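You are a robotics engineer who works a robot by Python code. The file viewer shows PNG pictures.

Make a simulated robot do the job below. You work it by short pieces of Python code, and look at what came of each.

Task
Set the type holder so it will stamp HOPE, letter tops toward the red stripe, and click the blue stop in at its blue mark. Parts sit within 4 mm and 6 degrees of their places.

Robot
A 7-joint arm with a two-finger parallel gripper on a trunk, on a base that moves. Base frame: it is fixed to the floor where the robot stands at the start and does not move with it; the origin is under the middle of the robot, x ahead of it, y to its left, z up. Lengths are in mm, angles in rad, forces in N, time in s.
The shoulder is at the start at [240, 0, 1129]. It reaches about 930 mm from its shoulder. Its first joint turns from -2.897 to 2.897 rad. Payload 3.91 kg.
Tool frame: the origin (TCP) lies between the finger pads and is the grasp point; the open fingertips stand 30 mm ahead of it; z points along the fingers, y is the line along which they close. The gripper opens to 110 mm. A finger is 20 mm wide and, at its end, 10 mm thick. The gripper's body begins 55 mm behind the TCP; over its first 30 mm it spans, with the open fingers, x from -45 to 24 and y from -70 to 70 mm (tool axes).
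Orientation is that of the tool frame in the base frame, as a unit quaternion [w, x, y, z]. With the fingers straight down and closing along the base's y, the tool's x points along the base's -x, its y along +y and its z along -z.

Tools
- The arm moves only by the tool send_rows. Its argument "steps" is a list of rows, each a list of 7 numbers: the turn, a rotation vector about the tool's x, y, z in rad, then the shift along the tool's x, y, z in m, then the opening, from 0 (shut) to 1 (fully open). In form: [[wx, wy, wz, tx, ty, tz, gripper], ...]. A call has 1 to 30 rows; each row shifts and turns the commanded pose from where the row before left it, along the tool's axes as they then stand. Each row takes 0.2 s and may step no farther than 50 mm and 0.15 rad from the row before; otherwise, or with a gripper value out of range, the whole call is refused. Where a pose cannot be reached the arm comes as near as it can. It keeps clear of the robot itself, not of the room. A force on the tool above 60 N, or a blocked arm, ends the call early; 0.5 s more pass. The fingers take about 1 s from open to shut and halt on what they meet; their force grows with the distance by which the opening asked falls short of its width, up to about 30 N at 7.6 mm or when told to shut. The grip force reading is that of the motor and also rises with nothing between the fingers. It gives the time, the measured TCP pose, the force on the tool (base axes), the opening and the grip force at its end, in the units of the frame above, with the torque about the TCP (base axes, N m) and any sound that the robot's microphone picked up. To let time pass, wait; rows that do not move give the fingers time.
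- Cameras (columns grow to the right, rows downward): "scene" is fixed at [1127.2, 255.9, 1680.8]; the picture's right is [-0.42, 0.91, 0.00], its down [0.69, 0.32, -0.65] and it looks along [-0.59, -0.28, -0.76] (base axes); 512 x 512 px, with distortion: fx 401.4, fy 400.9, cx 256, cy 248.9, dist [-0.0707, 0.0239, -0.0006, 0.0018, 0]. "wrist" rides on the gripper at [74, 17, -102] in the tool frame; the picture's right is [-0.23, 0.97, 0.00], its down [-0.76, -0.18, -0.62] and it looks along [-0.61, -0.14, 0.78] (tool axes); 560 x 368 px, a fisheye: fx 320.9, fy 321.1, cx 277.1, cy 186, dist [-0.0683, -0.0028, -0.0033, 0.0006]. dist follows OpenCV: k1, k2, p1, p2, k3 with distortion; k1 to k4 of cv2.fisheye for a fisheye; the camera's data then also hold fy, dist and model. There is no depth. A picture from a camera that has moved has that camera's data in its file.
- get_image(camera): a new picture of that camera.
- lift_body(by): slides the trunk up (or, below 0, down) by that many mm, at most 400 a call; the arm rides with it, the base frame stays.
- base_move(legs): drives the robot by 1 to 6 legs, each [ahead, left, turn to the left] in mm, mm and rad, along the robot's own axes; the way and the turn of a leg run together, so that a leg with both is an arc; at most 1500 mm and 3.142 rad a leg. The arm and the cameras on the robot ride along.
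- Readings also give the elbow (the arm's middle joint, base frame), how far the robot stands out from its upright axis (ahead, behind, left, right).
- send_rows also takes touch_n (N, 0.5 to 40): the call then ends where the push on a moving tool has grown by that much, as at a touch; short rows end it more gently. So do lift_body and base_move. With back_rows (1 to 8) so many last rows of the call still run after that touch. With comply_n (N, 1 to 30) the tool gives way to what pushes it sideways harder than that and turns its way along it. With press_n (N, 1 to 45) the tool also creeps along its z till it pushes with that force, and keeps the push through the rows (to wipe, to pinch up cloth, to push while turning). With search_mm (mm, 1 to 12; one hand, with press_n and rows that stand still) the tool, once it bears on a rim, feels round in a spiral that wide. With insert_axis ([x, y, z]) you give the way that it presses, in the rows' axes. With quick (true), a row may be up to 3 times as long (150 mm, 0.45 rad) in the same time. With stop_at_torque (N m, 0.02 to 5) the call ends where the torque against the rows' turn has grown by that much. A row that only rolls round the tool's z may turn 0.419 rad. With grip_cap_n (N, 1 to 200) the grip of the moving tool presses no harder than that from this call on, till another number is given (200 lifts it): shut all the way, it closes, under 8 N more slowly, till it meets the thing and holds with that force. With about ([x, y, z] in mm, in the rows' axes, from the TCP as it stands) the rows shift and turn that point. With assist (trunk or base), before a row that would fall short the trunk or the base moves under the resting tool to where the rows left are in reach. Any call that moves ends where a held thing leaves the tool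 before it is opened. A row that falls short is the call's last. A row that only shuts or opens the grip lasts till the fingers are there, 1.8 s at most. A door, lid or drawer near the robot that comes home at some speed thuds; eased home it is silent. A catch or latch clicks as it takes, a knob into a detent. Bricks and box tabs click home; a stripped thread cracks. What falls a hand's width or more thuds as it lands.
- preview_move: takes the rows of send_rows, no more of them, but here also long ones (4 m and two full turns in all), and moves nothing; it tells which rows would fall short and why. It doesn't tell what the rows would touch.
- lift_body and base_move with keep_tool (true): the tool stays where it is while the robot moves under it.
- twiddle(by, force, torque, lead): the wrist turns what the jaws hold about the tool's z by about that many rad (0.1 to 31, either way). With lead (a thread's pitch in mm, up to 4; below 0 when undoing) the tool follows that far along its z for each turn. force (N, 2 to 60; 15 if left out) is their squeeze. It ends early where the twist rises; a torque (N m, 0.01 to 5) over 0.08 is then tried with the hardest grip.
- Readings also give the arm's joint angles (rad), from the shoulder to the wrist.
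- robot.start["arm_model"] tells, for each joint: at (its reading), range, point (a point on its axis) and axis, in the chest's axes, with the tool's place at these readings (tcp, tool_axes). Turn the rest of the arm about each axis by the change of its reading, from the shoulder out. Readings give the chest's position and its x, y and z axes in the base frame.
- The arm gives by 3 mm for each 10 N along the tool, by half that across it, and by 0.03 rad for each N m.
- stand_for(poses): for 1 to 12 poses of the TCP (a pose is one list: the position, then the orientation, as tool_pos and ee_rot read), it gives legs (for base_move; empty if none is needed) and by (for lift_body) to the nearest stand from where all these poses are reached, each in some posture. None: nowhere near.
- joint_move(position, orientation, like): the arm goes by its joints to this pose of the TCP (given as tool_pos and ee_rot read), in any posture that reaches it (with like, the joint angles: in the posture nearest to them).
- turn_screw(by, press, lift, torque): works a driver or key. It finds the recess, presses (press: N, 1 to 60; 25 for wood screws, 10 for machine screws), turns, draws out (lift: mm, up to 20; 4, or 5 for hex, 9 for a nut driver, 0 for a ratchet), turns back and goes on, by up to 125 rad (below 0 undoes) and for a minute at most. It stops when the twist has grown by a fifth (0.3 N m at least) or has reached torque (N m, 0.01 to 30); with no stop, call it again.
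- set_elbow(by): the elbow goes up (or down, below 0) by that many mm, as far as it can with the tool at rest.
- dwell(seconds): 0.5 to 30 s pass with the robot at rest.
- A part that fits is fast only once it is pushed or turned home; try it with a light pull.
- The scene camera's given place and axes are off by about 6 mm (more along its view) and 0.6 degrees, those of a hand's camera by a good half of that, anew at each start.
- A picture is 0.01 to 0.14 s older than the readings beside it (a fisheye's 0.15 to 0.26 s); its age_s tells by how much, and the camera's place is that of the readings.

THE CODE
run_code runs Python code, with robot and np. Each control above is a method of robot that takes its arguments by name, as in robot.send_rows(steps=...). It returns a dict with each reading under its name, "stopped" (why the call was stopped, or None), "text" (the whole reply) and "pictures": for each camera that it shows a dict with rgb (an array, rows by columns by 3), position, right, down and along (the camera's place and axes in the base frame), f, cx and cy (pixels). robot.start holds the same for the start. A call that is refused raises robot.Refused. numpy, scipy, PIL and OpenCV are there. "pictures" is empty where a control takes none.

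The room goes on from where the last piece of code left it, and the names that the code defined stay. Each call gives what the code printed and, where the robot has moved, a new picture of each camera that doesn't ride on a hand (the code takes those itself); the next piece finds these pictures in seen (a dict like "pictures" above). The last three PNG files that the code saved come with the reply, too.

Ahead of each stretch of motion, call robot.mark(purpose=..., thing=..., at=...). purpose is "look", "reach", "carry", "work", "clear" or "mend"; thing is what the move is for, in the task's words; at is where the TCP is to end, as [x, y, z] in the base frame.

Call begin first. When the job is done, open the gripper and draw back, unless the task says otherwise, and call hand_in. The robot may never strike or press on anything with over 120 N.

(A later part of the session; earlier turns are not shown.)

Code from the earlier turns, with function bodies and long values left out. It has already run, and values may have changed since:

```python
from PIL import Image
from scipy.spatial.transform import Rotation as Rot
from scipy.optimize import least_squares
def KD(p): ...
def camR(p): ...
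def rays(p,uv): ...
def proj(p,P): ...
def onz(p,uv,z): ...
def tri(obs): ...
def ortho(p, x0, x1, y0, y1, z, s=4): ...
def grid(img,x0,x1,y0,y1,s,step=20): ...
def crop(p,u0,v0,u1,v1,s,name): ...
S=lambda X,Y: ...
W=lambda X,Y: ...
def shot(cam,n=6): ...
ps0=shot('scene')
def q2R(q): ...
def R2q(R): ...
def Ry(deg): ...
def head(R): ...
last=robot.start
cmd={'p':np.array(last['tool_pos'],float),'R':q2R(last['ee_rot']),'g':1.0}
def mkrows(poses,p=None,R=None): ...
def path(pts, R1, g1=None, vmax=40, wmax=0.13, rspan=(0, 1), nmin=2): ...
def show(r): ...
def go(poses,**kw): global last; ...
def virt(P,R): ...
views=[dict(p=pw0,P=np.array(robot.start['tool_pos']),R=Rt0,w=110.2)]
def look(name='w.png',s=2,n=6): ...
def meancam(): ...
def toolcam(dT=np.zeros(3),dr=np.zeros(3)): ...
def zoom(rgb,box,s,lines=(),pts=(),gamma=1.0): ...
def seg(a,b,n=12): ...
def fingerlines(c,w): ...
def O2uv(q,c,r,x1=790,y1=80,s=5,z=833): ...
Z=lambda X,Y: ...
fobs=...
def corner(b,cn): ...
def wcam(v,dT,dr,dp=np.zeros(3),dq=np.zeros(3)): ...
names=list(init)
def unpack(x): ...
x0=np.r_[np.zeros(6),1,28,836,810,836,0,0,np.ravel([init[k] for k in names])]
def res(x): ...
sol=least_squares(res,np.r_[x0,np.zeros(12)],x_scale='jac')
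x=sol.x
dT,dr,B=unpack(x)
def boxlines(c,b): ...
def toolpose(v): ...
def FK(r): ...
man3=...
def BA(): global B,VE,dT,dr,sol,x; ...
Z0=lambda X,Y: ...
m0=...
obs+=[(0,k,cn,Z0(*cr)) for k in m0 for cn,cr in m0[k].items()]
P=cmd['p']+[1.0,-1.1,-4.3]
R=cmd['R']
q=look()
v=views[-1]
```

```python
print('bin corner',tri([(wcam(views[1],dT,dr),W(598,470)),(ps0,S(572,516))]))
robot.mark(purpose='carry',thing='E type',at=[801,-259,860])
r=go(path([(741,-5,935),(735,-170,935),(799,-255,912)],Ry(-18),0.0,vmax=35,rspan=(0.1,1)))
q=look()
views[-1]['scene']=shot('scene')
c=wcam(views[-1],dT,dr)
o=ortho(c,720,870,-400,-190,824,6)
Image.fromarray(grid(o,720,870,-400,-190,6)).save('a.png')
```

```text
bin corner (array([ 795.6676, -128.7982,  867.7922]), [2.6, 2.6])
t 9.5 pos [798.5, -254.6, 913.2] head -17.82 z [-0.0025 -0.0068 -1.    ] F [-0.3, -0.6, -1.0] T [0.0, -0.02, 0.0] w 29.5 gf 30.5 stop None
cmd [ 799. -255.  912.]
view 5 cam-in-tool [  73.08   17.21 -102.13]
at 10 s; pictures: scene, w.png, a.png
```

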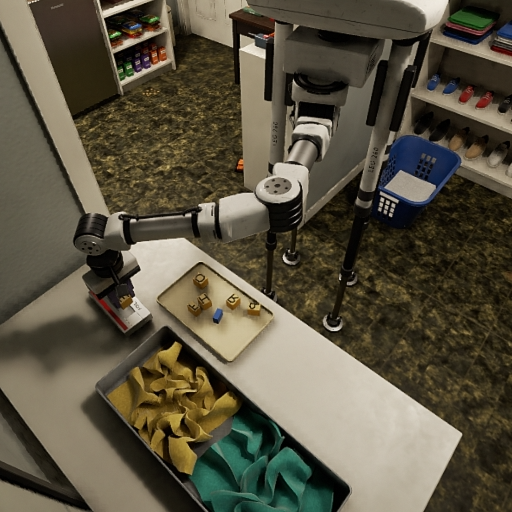

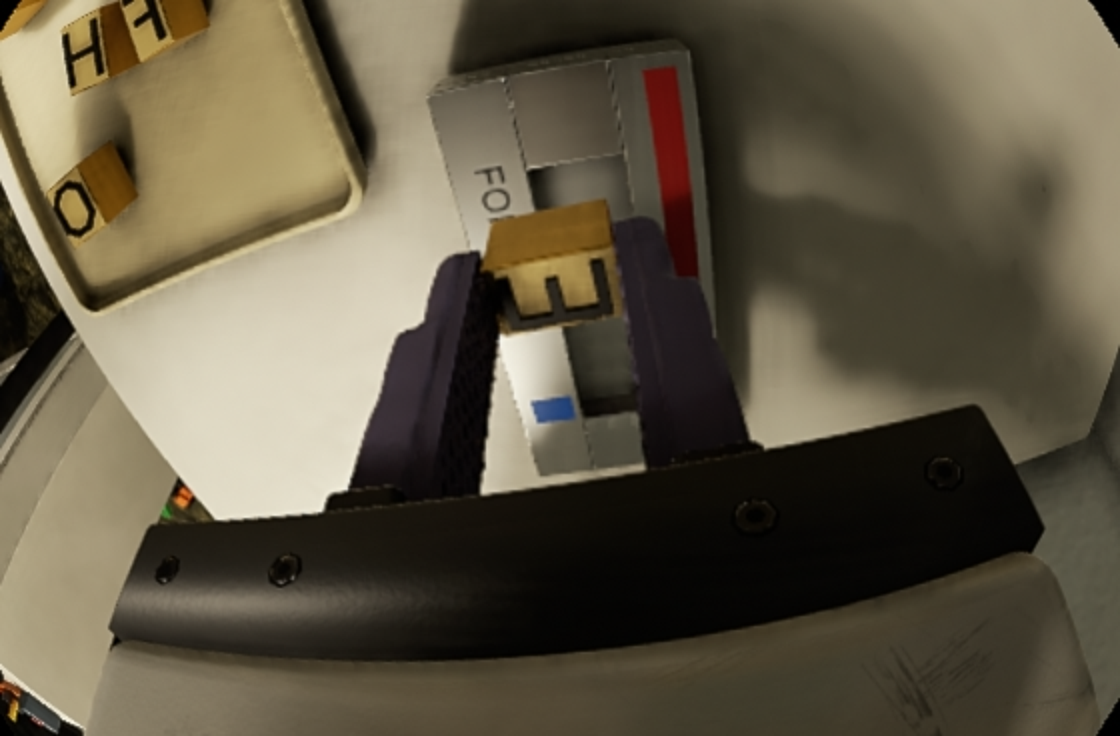

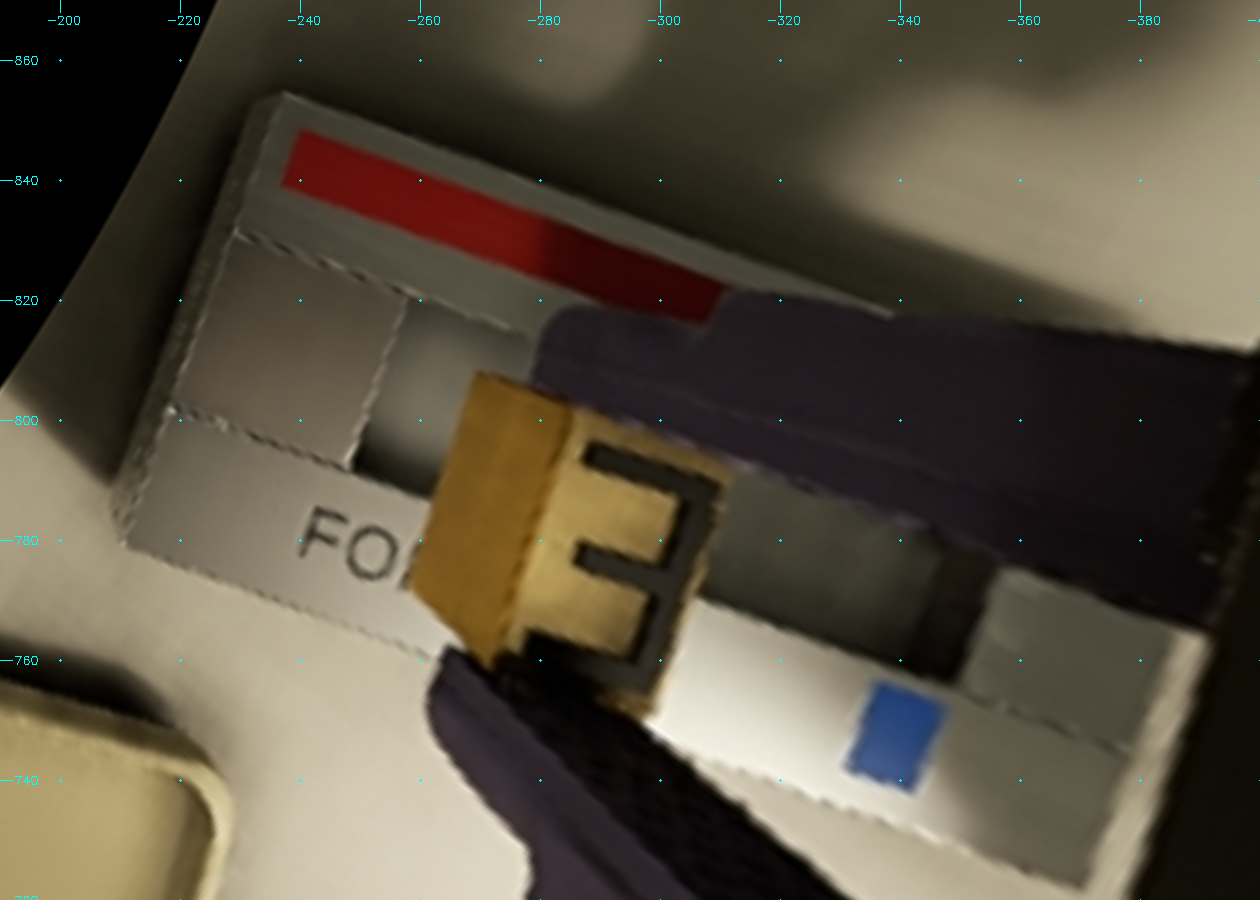

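```python
q=views[5]['p']
Image.fromarray(zoom(q['rgb'],(205,10,365,130),8,gamma=0.7)).save('a.png')
Image.fromarray(zoom(q['rgb'],(225,125,365,245),8,gamma=0.7)).save('b.png')
Image.fromarray(zoom(q['rgb'],(0,0,130,130),8,gamma=0.7)).save('c.png')
```

```text
at 10 s; pictures: a.png, b.png, c.png
```

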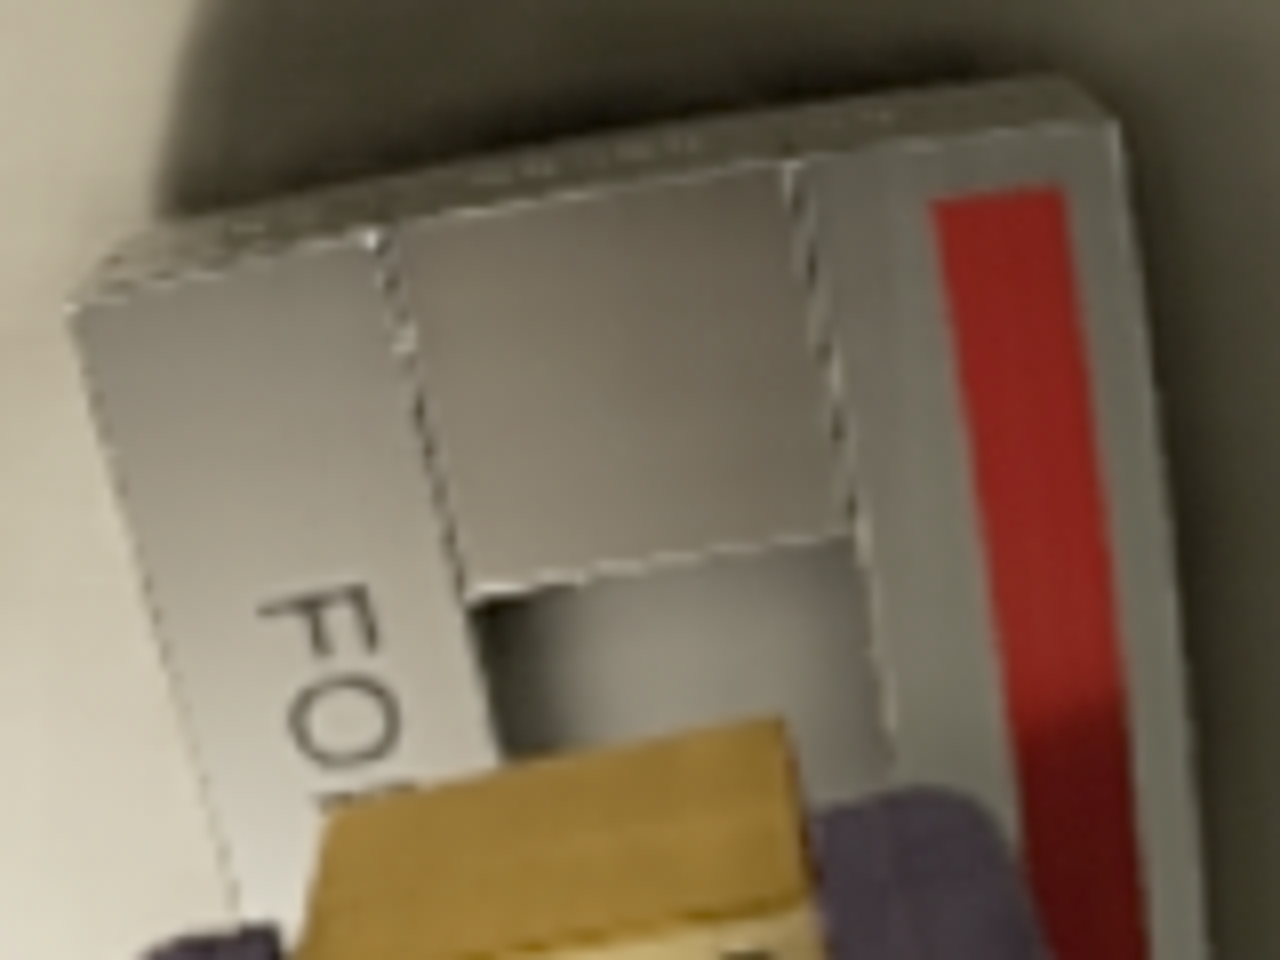

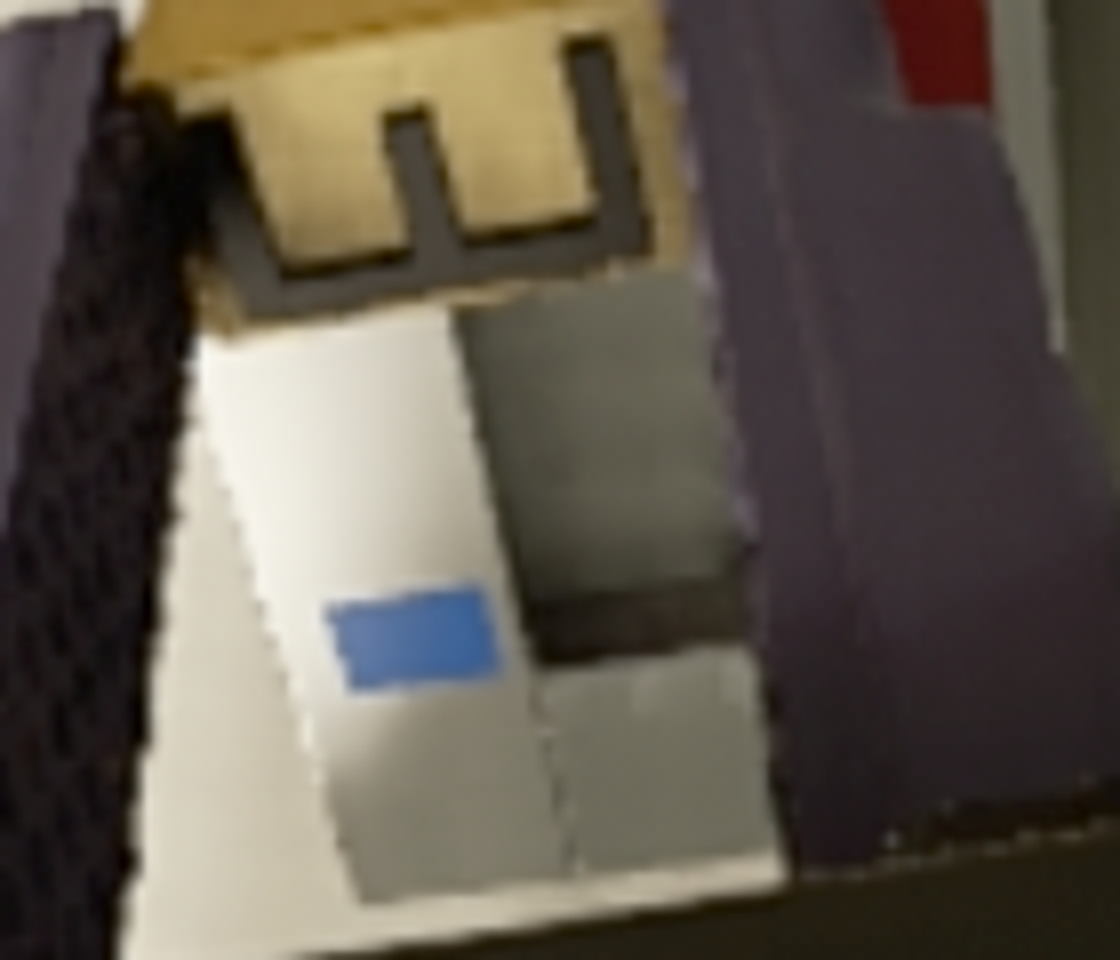

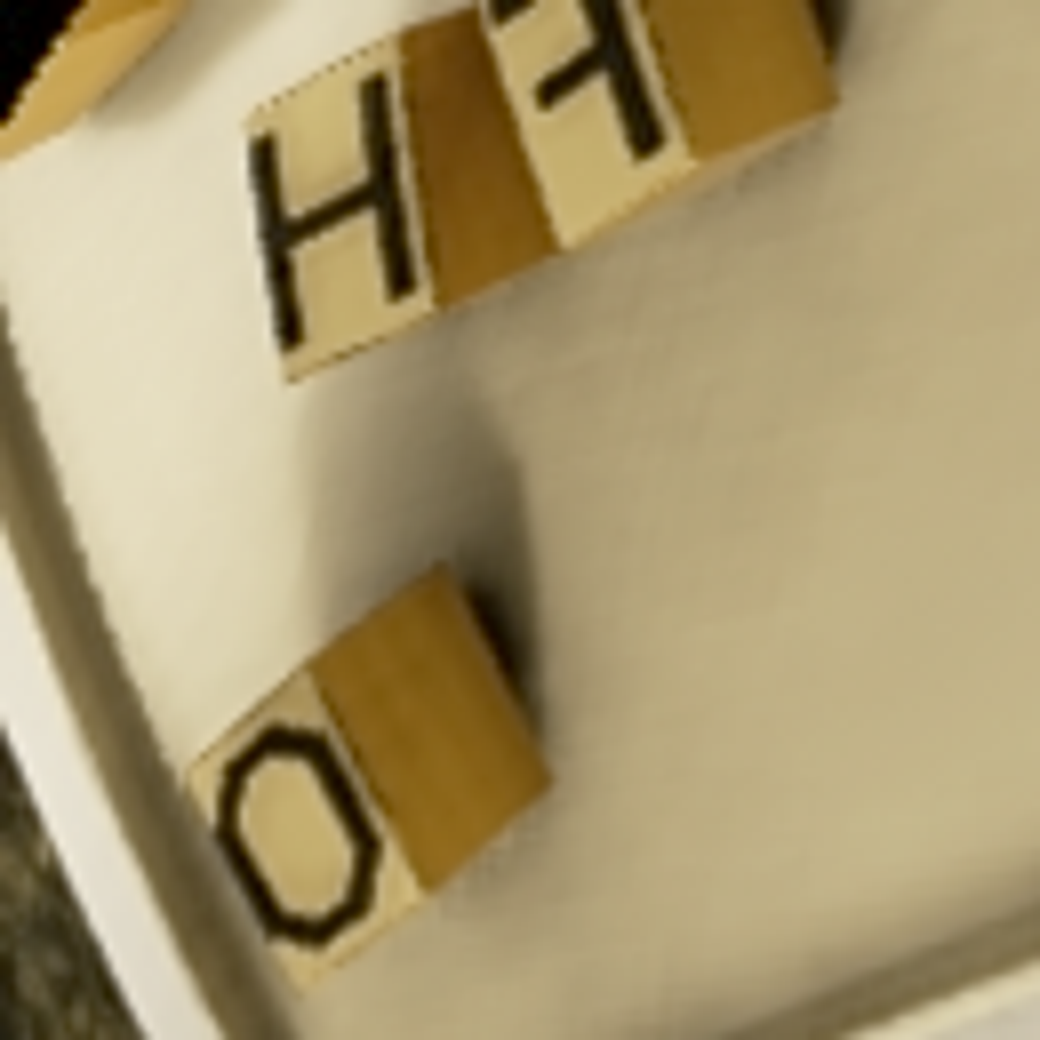

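```python
def ZZ(u0,v0,s): return lambda X,Y:np.array([u0+(X+.5)/s-.5,v0+(Y+.5)/s-.5])
za,zb,zc,zs,zs2=ZZ(205,10,8),ZZ(225,125,8),ZZ(0,0,8),ZZ(80,268,14),ZZ(180,265,9)
OB=list(obs)
OB+=[(5,'O',cn,zc(*c)) for cn,c in {'t0':(308,663),'t1':(427,895),'t3':(186,775),'t2':(303,988),'b0':(443,560),'b1':(553,779)}.items()]
OB+=[(5,'H',cn,zc(*c)) for cn,c in {'t0':(397,36),'t1':(437,313),'t2':(287,385),'t3':(244,117)}.items()]
OB+=[('s','O',cn,zs2(*c)) for cn,c in {'t0':(183,172),'b0':(197,215),'t1':(118,128),'c':(181,116)}.items()]
OB+=[('s','P',cn,zs2(*c)) for cn,c in {'t3':(612,397),'t2':(725,406),'b3':(612,444),'b2':(716,455)}.items()]
OB+=[('s','H','c',zs2(214,300)),('s','E','c',proj(ps0,[880-464/3,120-363/3,833])[0])]
OB+=[(5,'h',cn,za(*c)) for cn,c in {'s00':(468,603),'s01':(856,536),'m00':(382,231),'m01':(794,160),'o00':(67,308),'o01':(1118,120),'f00':(125,228),'f01':(1056,72),'r00':(930,203),'r01':(1061,185)}.items()]
OB+=[(5,'h',cn,zb(*c)) for cn,c in {'s10':(537,669),'m10':(574,879),'o10':(359,905),'k00':(324,605),'k01':(483,582),'k11':(502,677),'k10':(351,694),'d10':(531,600)}.items()]
OB+=[('s','h',cn,zs(*c)) for cn,c in {'s10':(455,262),'s11':(320,358),'s00':(776,606),'o00':(985,625),'f00':(1024,692),'o01':(622,908),'f01':(648,975),'o10':(472,92),'o11':(112,337),'r00':(672,842),'r01':(630,878),'k11':(466,260),'k10':(543,202),'k00':(577,240),'k01':(503,296)}.items()]
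z4=ZZ(180,60,6)
OB+=[('t','gE',cn,z4(*c)) for cn,c in {'t2':(365,454),'t3':(756,378),'b2':(395,308),'b3':(738,233),'t1':(424,652),'t0':(794,580)}.items()]
PAR={'dT':(dT,0,2.5),'dr':(dr,0,.005),'fing':(np.array([1.3,-.05,0]),0,np.array([3,.04,.5])),'dim':(np.array([29.5,830.8,805.9,828.3]),None,None),
     'sc':(np.zeros(6),0,np.array([6,6,8,.01,.01,.01])),
     'h':(np.array([807,-253,-19,824,107,30.6,31,39,803,10]),None,None),'hm':(np.array([-28,24,34,93,105,-36,-19.]),None,None),
     'gE':(np.array([0,0,22,0,0,0.]),np.array([0,0,22,0,0,0.]),np.array([5,.3,5,.005,.02,.005]))}
for k in names: PAR[k]=(B[k][:4],None,None)
def hframe(h):
    a=np.radians(h[2]); return np.array([h[0],h[1],h[3]]),np.array([np.sin(a),-np.cos(a),0]),np.array([np.cos(a),np.sin(a),0])
def hpt(X,cn):
    h,m=X['h'],X['hm']; o,U,V=hframe(h); i,j=int(cn[1]),int(cn[2]); L,Ws,e,Wo,zt,d=h[4:]; sj=2*j-1; t=cn[0]; z=0
    if t in'sd': u,v=L*i,sj*Ws/2; z=-d*(t=='d')
    elif t=='m': u,v=(-e,L+e)[i],sj*Ws/2
    elif t in'of': u,v=(-e,L+e)[i],sj*Wo; z=(zt-h[3])*(t=='f')
    elif t=='r': u,v=(m[0],L-m[0])[i],m[1+j]
    elif t=='k': u,v=m[3+i],m[5+j]
    return o+U*u+V*v+[0,0,z]
def boxof(X,k): D=X['dim']; return np.r_[X[k],D[0],D[3] if k=='S' else D[1],D[2]]
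def heldpt(X,k,cn):
    g=X[k]; b=boxof(X,k[1]); sx,sy=[(1,1),(1,-1),(-1,-1),(-1,1)][int(cn[1])]
    return g[:3]+Rot.from_rotvec(g[3:]).apply([-sx*b[3]/2,sy*b[4]/2,0 if cn[0]=='t' else b[5]-b[6]])
def pt(X,k,cn):
    if k=='h': return hpt(X,cn)
    if k[0]=='g': return heldpt(X,k,cn)
    b=boxof(X,k)
    return np.r_[b[:2],b[5]+.7] if cn=='c' else corner(b,cn)
def cam(X,i):
    if i=='t': return toolcam(X['dT'],X['dr'])
    if i=='s':
        q=dict(ps0); q['position']=ps0['position']+X['sc'][:3]; q['right'],q['down'],q['along']=(Rot.from_rotvec(X['sc'][3:]).as_matrix()@camR(ps0)).T; return q
    e=X.get('v%d'%i,np.zeros(6)); return wcam(views[i],X['dT'],X['dr'],e[:3],e[3:])
EXTRA=[lambda X:[(X['dim'][0]-29.6)/0.3]]
def BA2(pr=None):
    global X,dT,dr,SD,resid
    vi={o[0] for o in OB}
    for i in vi:
        if isinstance(i,int) and 'v%d'%i not in PAR: PAR['v%d'%i]=(np.zeros(6),0,np.array([.35]*3+[.0013]*3))
    keys=list(PAR); idx=np.cumsum([0]+[len(PAR[k][0]) for k in keys])
    un=lambda x:{k:x[idx[j]:idx[j+1]] for j,k in enumerate(keys)}
    by={i:[o for o in OB if o[0]==i] for i in vi}
    def res(x):
        X=un(x); r=[]
        for i in by: r.append(((proj(cam(X,i),[pt(X,o[1],o[2]) for o in by[i]])-[o[3] for o in by[i]])/0.4).ravel())
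        f=X['fing']; r.append(((proj(cam(X,'t'),[[xx*(1+f[1]),s*(w/2+f[0]),30+f[2]] for w,s,xx,uv in fobs])-[o[3] for o in fobs])/.5).ravel())
        for k in keys:
            if PAR[k][2] is not None: r.append((X[k]-PAR[k][1])/PAR[k][2])
        for fn in EXTRA: r.append(fn(X))
        return np.concatenate(r)
    sol=least_squares(res,np.concatenate([PAR[k][0] for k in keys]).astype(float),x_scale='jac',loss='soft_l1',f_scale=2,max_nfev=15)
    X=un(sol.x); SD=un(np.sqrt(np.diag(np.linalg.pinv(sol.jac.T@sol.jac)))); dT,dr=X['dT'],X['dr']
    for k in keys:
        PAR[k]=(X[k],)+PAR[k][1:]
        if pr is None or k in pr: print(k,np.round(X[k],4),'+-',np.round(SD[k],2) if k in('h','dim','dT') or k[0]=='g' else '')
    print('rms',np.sqrt(np.mean(sol.fun**2)))
BA2()
```

```text
dT [-2.4048  0.326   2.0723] +- [0.52 0.24 0.92]
dr [ 0.0075 -0.0004 -0.0049] +- 
fing [ 0.9748 -0.063  -0.062 ] +- 
dim [ 29.2448 828.4085 803.2583 825.9217] +- [0.09 0.95 0.97 1.01]
sc [ 3.6249 -2.2351  3.5238 -0.0034 -0.0165 -0.0007] +- 
h [ 805.5276 -253.2242  -19.6808  825.2832  105.8055   30.5411   31.2534   39.634   799.5513   10.7779] +- [0.53 0.71 0.13 1.56 0.79 0.3  0.3  0.27 1.77 0.61]
hm [-26.5689  24.8378  34.722   93.2271 105.7075 -33.9808 -18.2204] +- 
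gE [-0.8515 -0.1378 21.9428 -0.0019  0.0073  0.0001] +- [0.58 0.16 1.1  0.   0.01 0.  ]
E [741.4215  -6.0915  38.2891  17.8793] +- 
P [654.4338  16.763  -73.0061  20.4906] +- 
R [657.0385 -41.2323 -15.2133  21.6107] +- 
S [709.9045 -57.1951   4.3739  13.9906] +- 
O [ 635.9284 -149.3631   77.35     25.9985] +- 
H [ 687.8648 -107.5411   62.2793   23.1035] +- 
v0 [-0.0982 -0.0513  0.0539 -0.0008  0.0002 -0.0004] +- 
v1 [-0.3212 -0.5591  0.1674 -0.0006  0.0003 -0.0012] +- 
v2 [ 0.9004  0.9676 -1.0315  0.0009 -0.0011  0.0029] +- 
v3 [ 0.4058  0.0237  0.1063  0.0004 -0.0005 -0.0008] +- 
v5 [-0.7984 -0.0962  0.269   0.0001  0.0013  0.0017] +- 
rms 0.9326303565679508
at 10 s; pictures: none, as the robot has not moved
```

```python
def tp(i=-1):
    i=i%len(views); P,R=toolpose(views[i]); e=X.get('v%d'%i,np.zeros(6)); return P+e[:3],Rot.from_rotvec(e[3:]).as_matrix()@R
P,R=tp(); print(P-cmd['p'],head(R),R[:,2])
o,U,V=hframe(X['h'])
tgt=o+U*11+[0,0,52]
bias=np.array([-0.8,-0.3,0.8])
Rc=Rot.from_rotvec([0.003,-0.001,0]).as_matrix()@Ry(-19.8); print(Rc[:,2])
r=go(path([tgt-bias+[0,0,15],tgt-bias],Rc,0,vmax=14))
q=look()
P,R=tp(); print(P,head(R),R[:,2])
def hlines(c,X):
    return [proj(c,seg(hpt(X,a),hpt(X,b))) for a,b in [('s00','s01'),('m00','m10'),('m01','m11'),('s10','s11'),('o00','o01'),('o00','o10'),('o01','o11'),('o10','o11'),('r00','r01')]]
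Image.fromarray(zoom(q['rgb'],(195,15,375,145),7,gamma=0.7)).save('a.png')
Image.fromarray(zoom(q['rgb'],(195,15,385,250),4,hlines(cam(X,len(views)-1),X),gamma=0.7)).save('b.png')
Image.fromarray(zoom(q['rgb'],(225,135,365,255),8,gamma=0.7)).save('c.png')
```

```text
[-1.4441 -0.1497  1.622 ] -17.754960332644984 [-0.0037 -0.0068 -1.    ]
[ 0.001  0.003 -1.   ]
t 10.8 pos [802.6, -264.2, 878.0] head -19.95 z [-0.0016 -0.0011 -1.    ] F [0.2, 0.7, -1.0] T [0.02, -0.02, -0.01] w 29.5 gf 30.0 stop None
cmd [ 802.6 -263.3  876.5]
view 6 cam-in-tool [  74.94   15.71 -100.94]
[ 802.1799 -263.5697  877.5307] -19.931069046912853 [-0.0008 -0.0014 -1.    ]
at 11 s; pictures: scene, a.png, b.png, c.png
```

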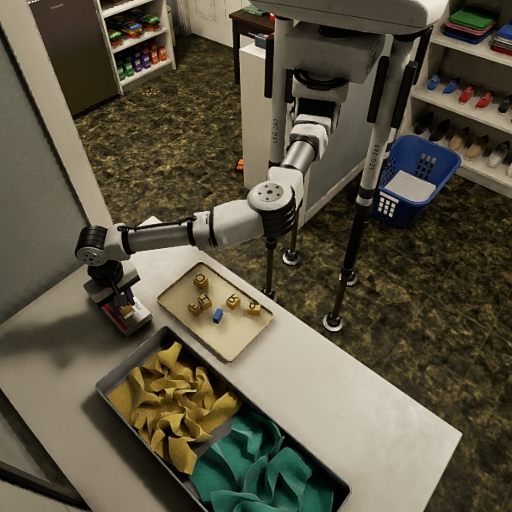

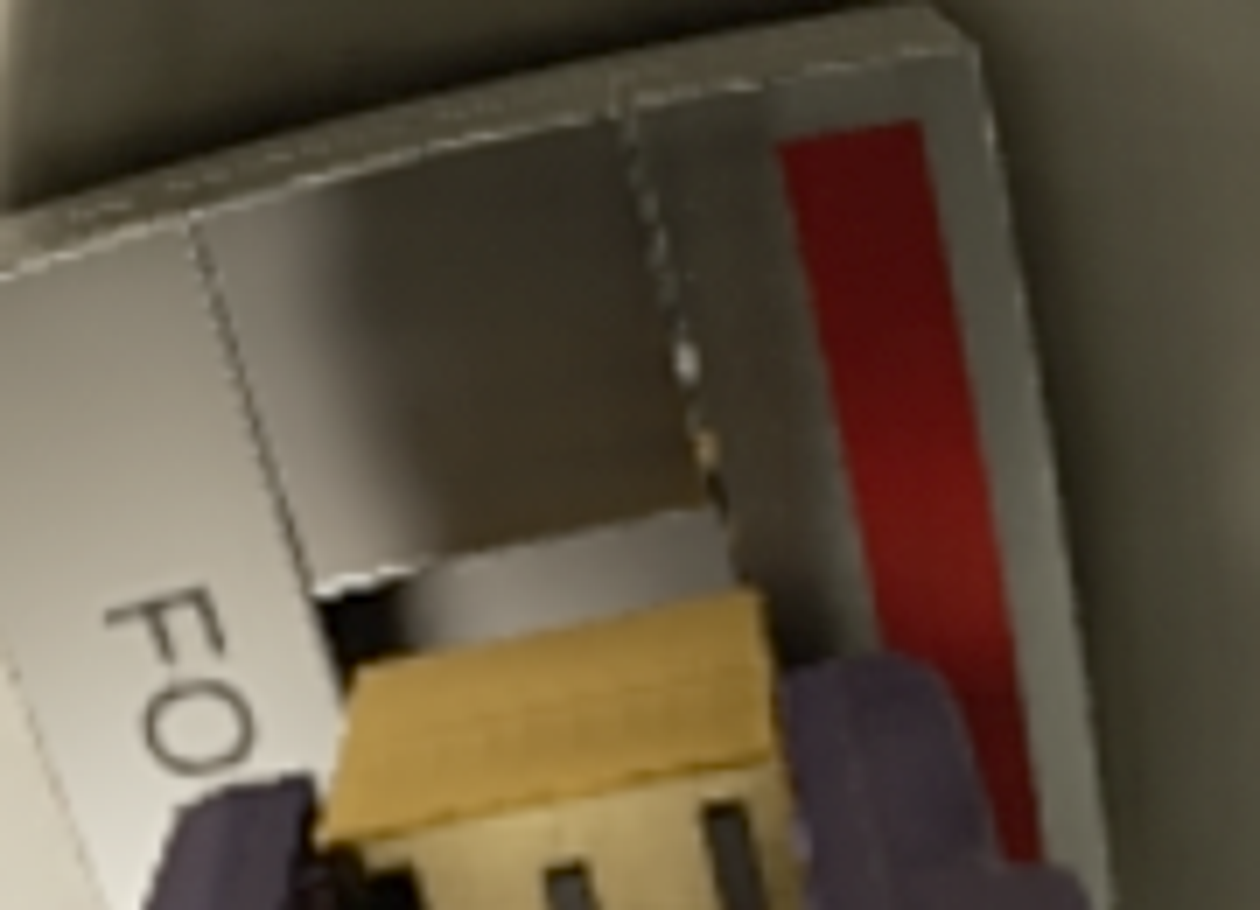

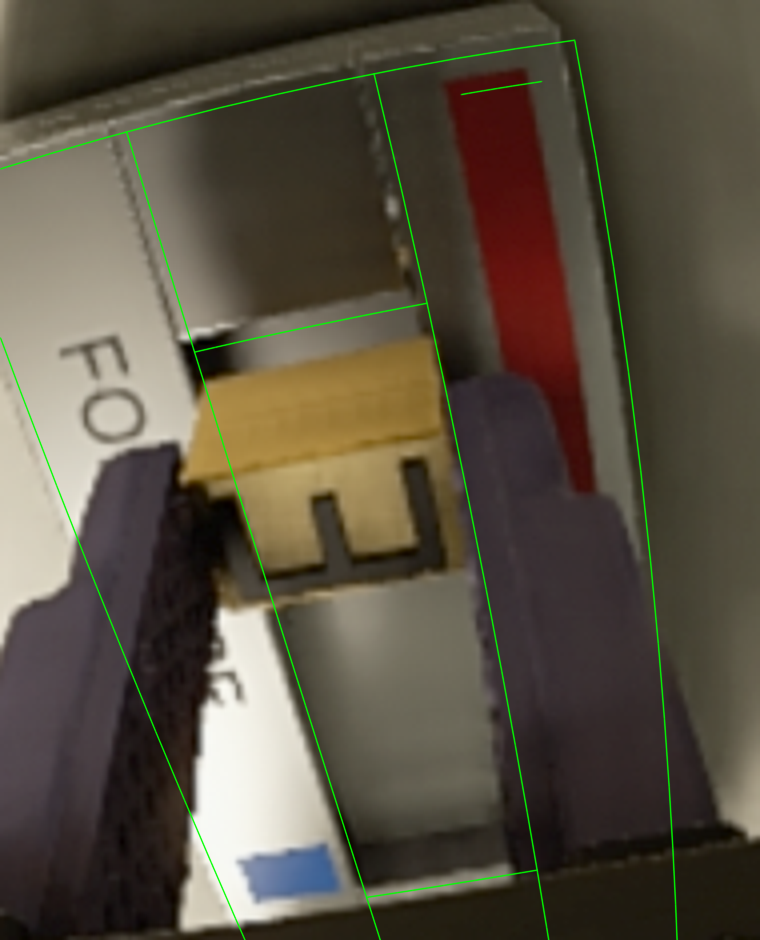

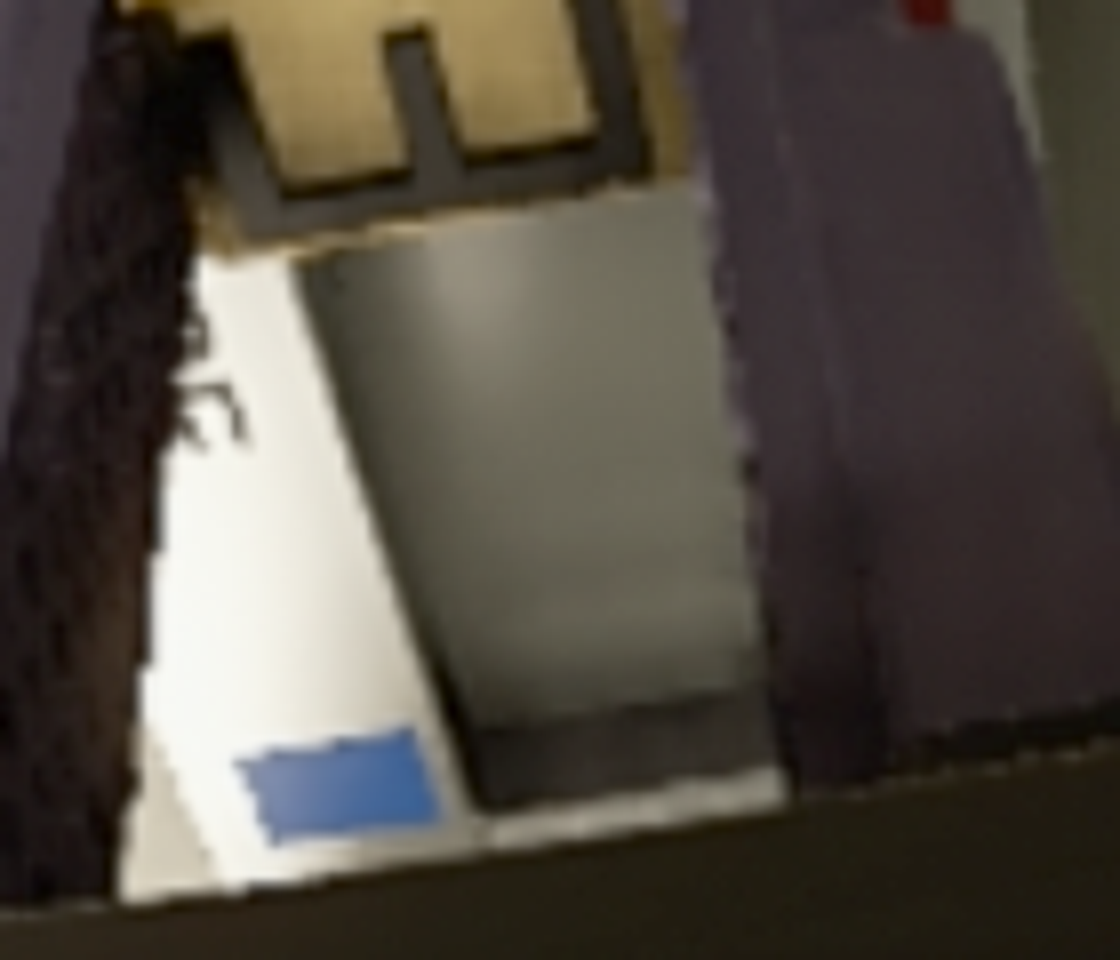

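```python
za,zb=ZZ(195,15,7),ZZ(225,135,8)
OB+=[(6,'h',cn,za(*c)) for cn,c in {'s00':(312,598),'s01':(720,505),'m00':(192,218),'m01':(622,103),'o01':(976,46),'f01':(922,2),'r00':(776,143),'r01':(920,120)}.items()]
OB+=[(6,'h',cn,zb(*c)) for cn,c in {'s10':(480,819),'k00':(234,760),'k01':(412,727),'k11':(443,820),'k10':(272,847),'d10':(468,733)}.items()]
BA2(['h','dim','dT','dr','gE','v5','v6'])
def rel(k,i=-1):
    P,R=tp(i); o,U,V=hframe(X['h']); M=np.array([U,V,[0,0,1]])
    out={cn:M@(P+R@heldpt(X,k,cn)-o) for cn in('b0','b1','b2','b3')}
    print('tcp',np.round(M@(P-o),2),'dhead %.2f'%(head(R)-X['h'][2]),'z',M@R[:,2]); print({a:np.round(b,2).tolist() for a,b in out.items()}); print('mean',np.mean(list(out.values()),0))
rel('gE')
```

```text
dT [-2.2318  0.3671  1.7272] +- [0.5  0.23 0.9 ]
dr [ 0.0075 -0.0002 -0.0048] +- 
dim [ 29.1911 829.1022 803.9982 826.6169] +- [0.09 0.9  0.92 0.97]
h [ 805.1295 -251.9516  -19.538   825.7317  105.6184   30.5429   31.0729   39.5453  800.1752   10.7007] +- [0.41 0.71 0.12 1.34 0.7  0.24 0.24 0.25 1.56 0.41]
gE [-0.5553 -0.081  21.434  -0.002   0.0075  0.0002] +- [0.56 0.16 1.08 0.   0.01 0.  ]
v5 [-1.3467  0.6608 -0.0252  0.0009  0.0014  0.0035] +- 
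v6 [ 0.2281 -1.255   0.2313 -0.0007 -0.0004 -0.0012] +- 
rms 0.9552397563306835
tcp [13.04  1.74 52.03] dhead -0.46 z [ 0.0021  0.0003 -1.    ]
{'b0': [22.55, 16.24, 5.48], 'b1': [22.31, -12.95, 5.41], 'b2': [4.46, -12.8, 5.51], 'b3': [4.7, 16.39, 5.58]}
mean [13.5073  1.7202  5.494 ]
at 11 s; pictures: none, as the robot has not moved
```

```python
def hm(steps,dh=0,g=None):
    o,U,V=hframe(X['h']); R=Rot.from_rotvec([0,0,np.radians(dh)]).as_matrix()@cmd['R']; g=cmd['g'] if g is None else g
    return [(cmd['p']+U*a+V*b+np.array([0,0,c]),R,g) for a,b,c in steps]
r=go(hm([(-1,-1.7,-1.5),(-1.5,-1.7,-4),(-1.7,-1.7,-7),(-2,-1.7,-11),(-2.5,-1.7,-14.5)],0.4),touch_n=4)
print(r['text'][:400])
q=look()
Image.fromarray(zoom(q['rgb'],(195,45,375,175),7,gamma=0.7)).save('a.png')
rel('gE')
```

```text
t 12.3 pos [802.2, -260.1, 863.8] head -19.47 z [-0.0016 -0.0012 -1.    ] F [0.5, 0.2, -1.0] T [-0.02, 0.0, 0.0] w 29.5 gf 29.8 stop None
cmd [ 801.9 -260.4  862. ]
clock: 12.3
tool_pos: [802.2, -260.1, 863.8]
ee_rot: [0.0, 0.816, 0.577, -0.001]
ft_force: [0.5, 0.2, -1.0]
torque: [-0.02, 0.0, 0.0]
grip_width: 29.5
grasp_force: 29.8
joint angles: [-0.197, 1.539, 1.702, 1.267, -1.581, -1.435, 0.838]
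elbow: [600.6, 37.4, 1118.9]
joints allow a turn about the tool's z of: [2.094, -3.84]
trunk travel left (down, up): [-644.0, 39.0]
robot x, y, heading: [-0.8, 3.8,
view 7 cam-in-tool [  73.4    15.98 -103.14]
tcp [ 9.02 -0.41 38.71] dhead 0.12 z [ 0.0019  0.0002 -1.    ]
{'b0': [18.37, 14.18, -7.84], 'b1': [18.42, -15.01, -7.91], 'b2': [0.58, -15.05, -7.81], 'b3': [0.52, 14.14, -7.74]}
mean [ 9.473  -0.4345 -7.8243]
at 12 s; pictures: scene, w.png, a.png
```

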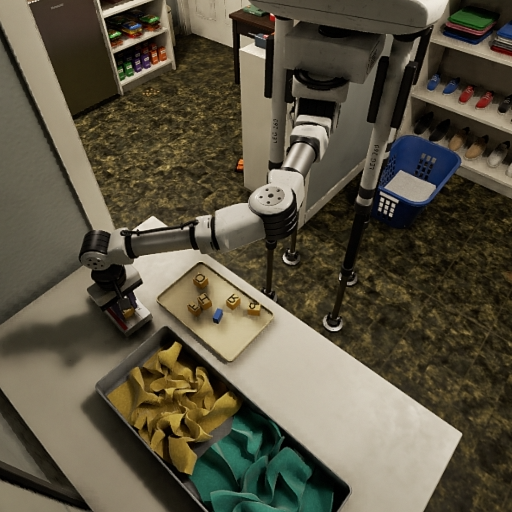

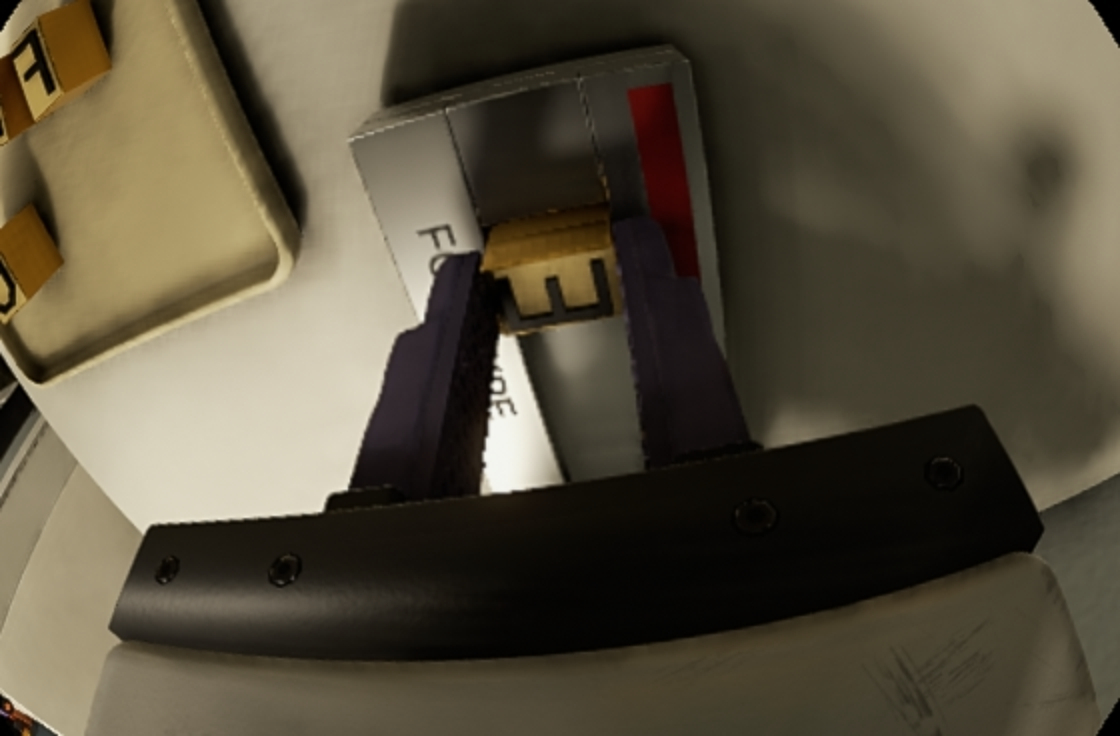

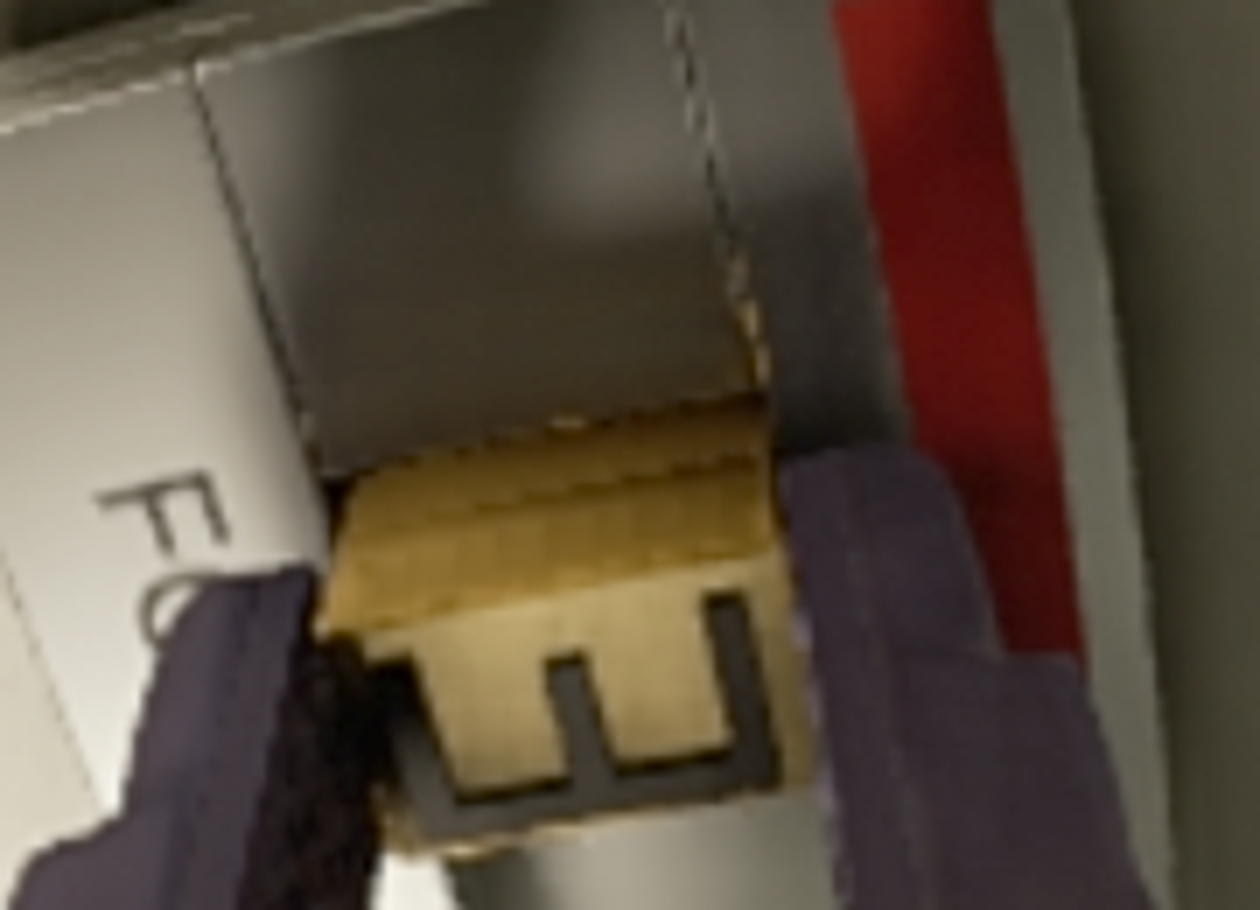

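```python
za=ZZ(195,45,7)
OB+=[(7,'h',cn,za(*c)) for cn,c in {'s00':(322,480),'s01':(767,390),'m00':(195,69)}.items()]
OB+=[(7,'h',cn,W(*c)) for cn,c in {'m01':(579,77.5),'o01':(689.5,60),'o00':(349,141),'r00':(627,88.5),'r01':(671,83)}.items()]
BA2(['h','dim','gE','v5','v6','v7'])
rel('gE')
Image.fromarray(zoom(q['rgb'],(165,15,385,250),4,hlines(cam(X,len(views)-1),X),gamma=0.7)).save('b.png')
```

```text
dim [ 29.1312 829.3865 804.3285 826.9033] +- [0.09 0.88 0.9  0.95]
h [ 805.3078 -250.8978  -19.371   825.9689  105.3492   30.5508   30.9402   39.5335  800.2728   10.6725] +- [0.37 0.58 0.11 1.24 0.64 0.22 0.21 0.24 1.49 0.41]
gE [-0.4684 -0.0573 21.2857 -0.0019  0.0078  0.    ] +- [0.56 0.16 1.07 0.   0.01 0.  ]
v5 [-1.2334  1.5244 -0.0955  0.0012  0.0014  0.0052] +- 
v6 [ 0.3541 -0.3183  0.2149 -0.0004 -0.0004 -0.0003] +- 
v7 [-0.1315 -1.0603  0.0787 -0.0003 -0.0001 -0.0011] +- 
rms 0.9773671919003507
tcp [11.11 -0.03 38.55] dhead -0.11 z [ 0.0022  0.0004 -1.    ]
{'b0': [20.42, 14.52, -7.81], 'b1': [20.36, -14.61, -7.87], 'b2': [2.55, -14.57, -7.77], 'b3': [2.61, 14.56, -7.71]}
mean [11.4872 -0.0232 -7.7884]
at 12 s; pictures: b.png
```

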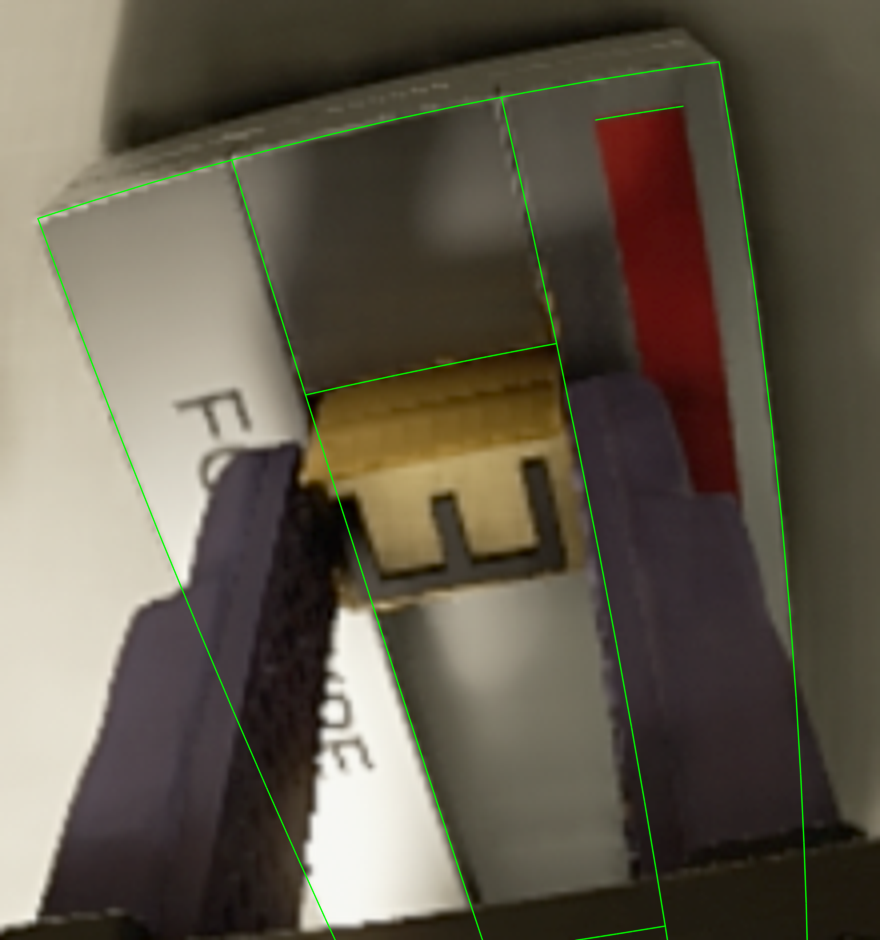

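```python
r=go(hm([(-1.2,0,-0.8),(-2.3,0,-1.6),(-2.3,0,-2.6),(-2.3,0,-3.6),(-2.3,0,-4.6),(-2.3,0,-5.6),(-2.3,0,-6.6)]),touch_n=3)
q=look()
Image.fromarray(zoom(q['rgb'],(195,45,375,175),7,gamma=0.7)).save('a.png')
rel('gE')
```

```text
t 13.8 pos [801.9, -259.6, 861.4] head -19.47 z [-0.0016 -0.0012 -1.    ] F [0.0, -0.5, 0.6] T [0.03, 0.02, 0.0] w 29.5 gf 30.2 stop stopped in row 5: the force on the tool changed by as much as was asked; the commanded pose now lies on the row's line, as far along as the tool got
cmd [ 801.9 -259.6  861.4]
view 8 cam-in-tool [  75.61   17.11 -102.54]
tcp [ 8.53 -0.2  35.73] dhead -0.05 z [ 0.0013 -0.0003 -1.    ]
{'b0': [17.77, 14.34, -10.64], 'b1': [17.75, -14.79, -10.69], 'b2': [-0.06, -14.78, -10.57], 'b3': [-0.03, 14.35, -10.53]}
mean [  8.858   -0.2217 -10.6077]
at 14 s; pictures: scene, w.png, a.png
```

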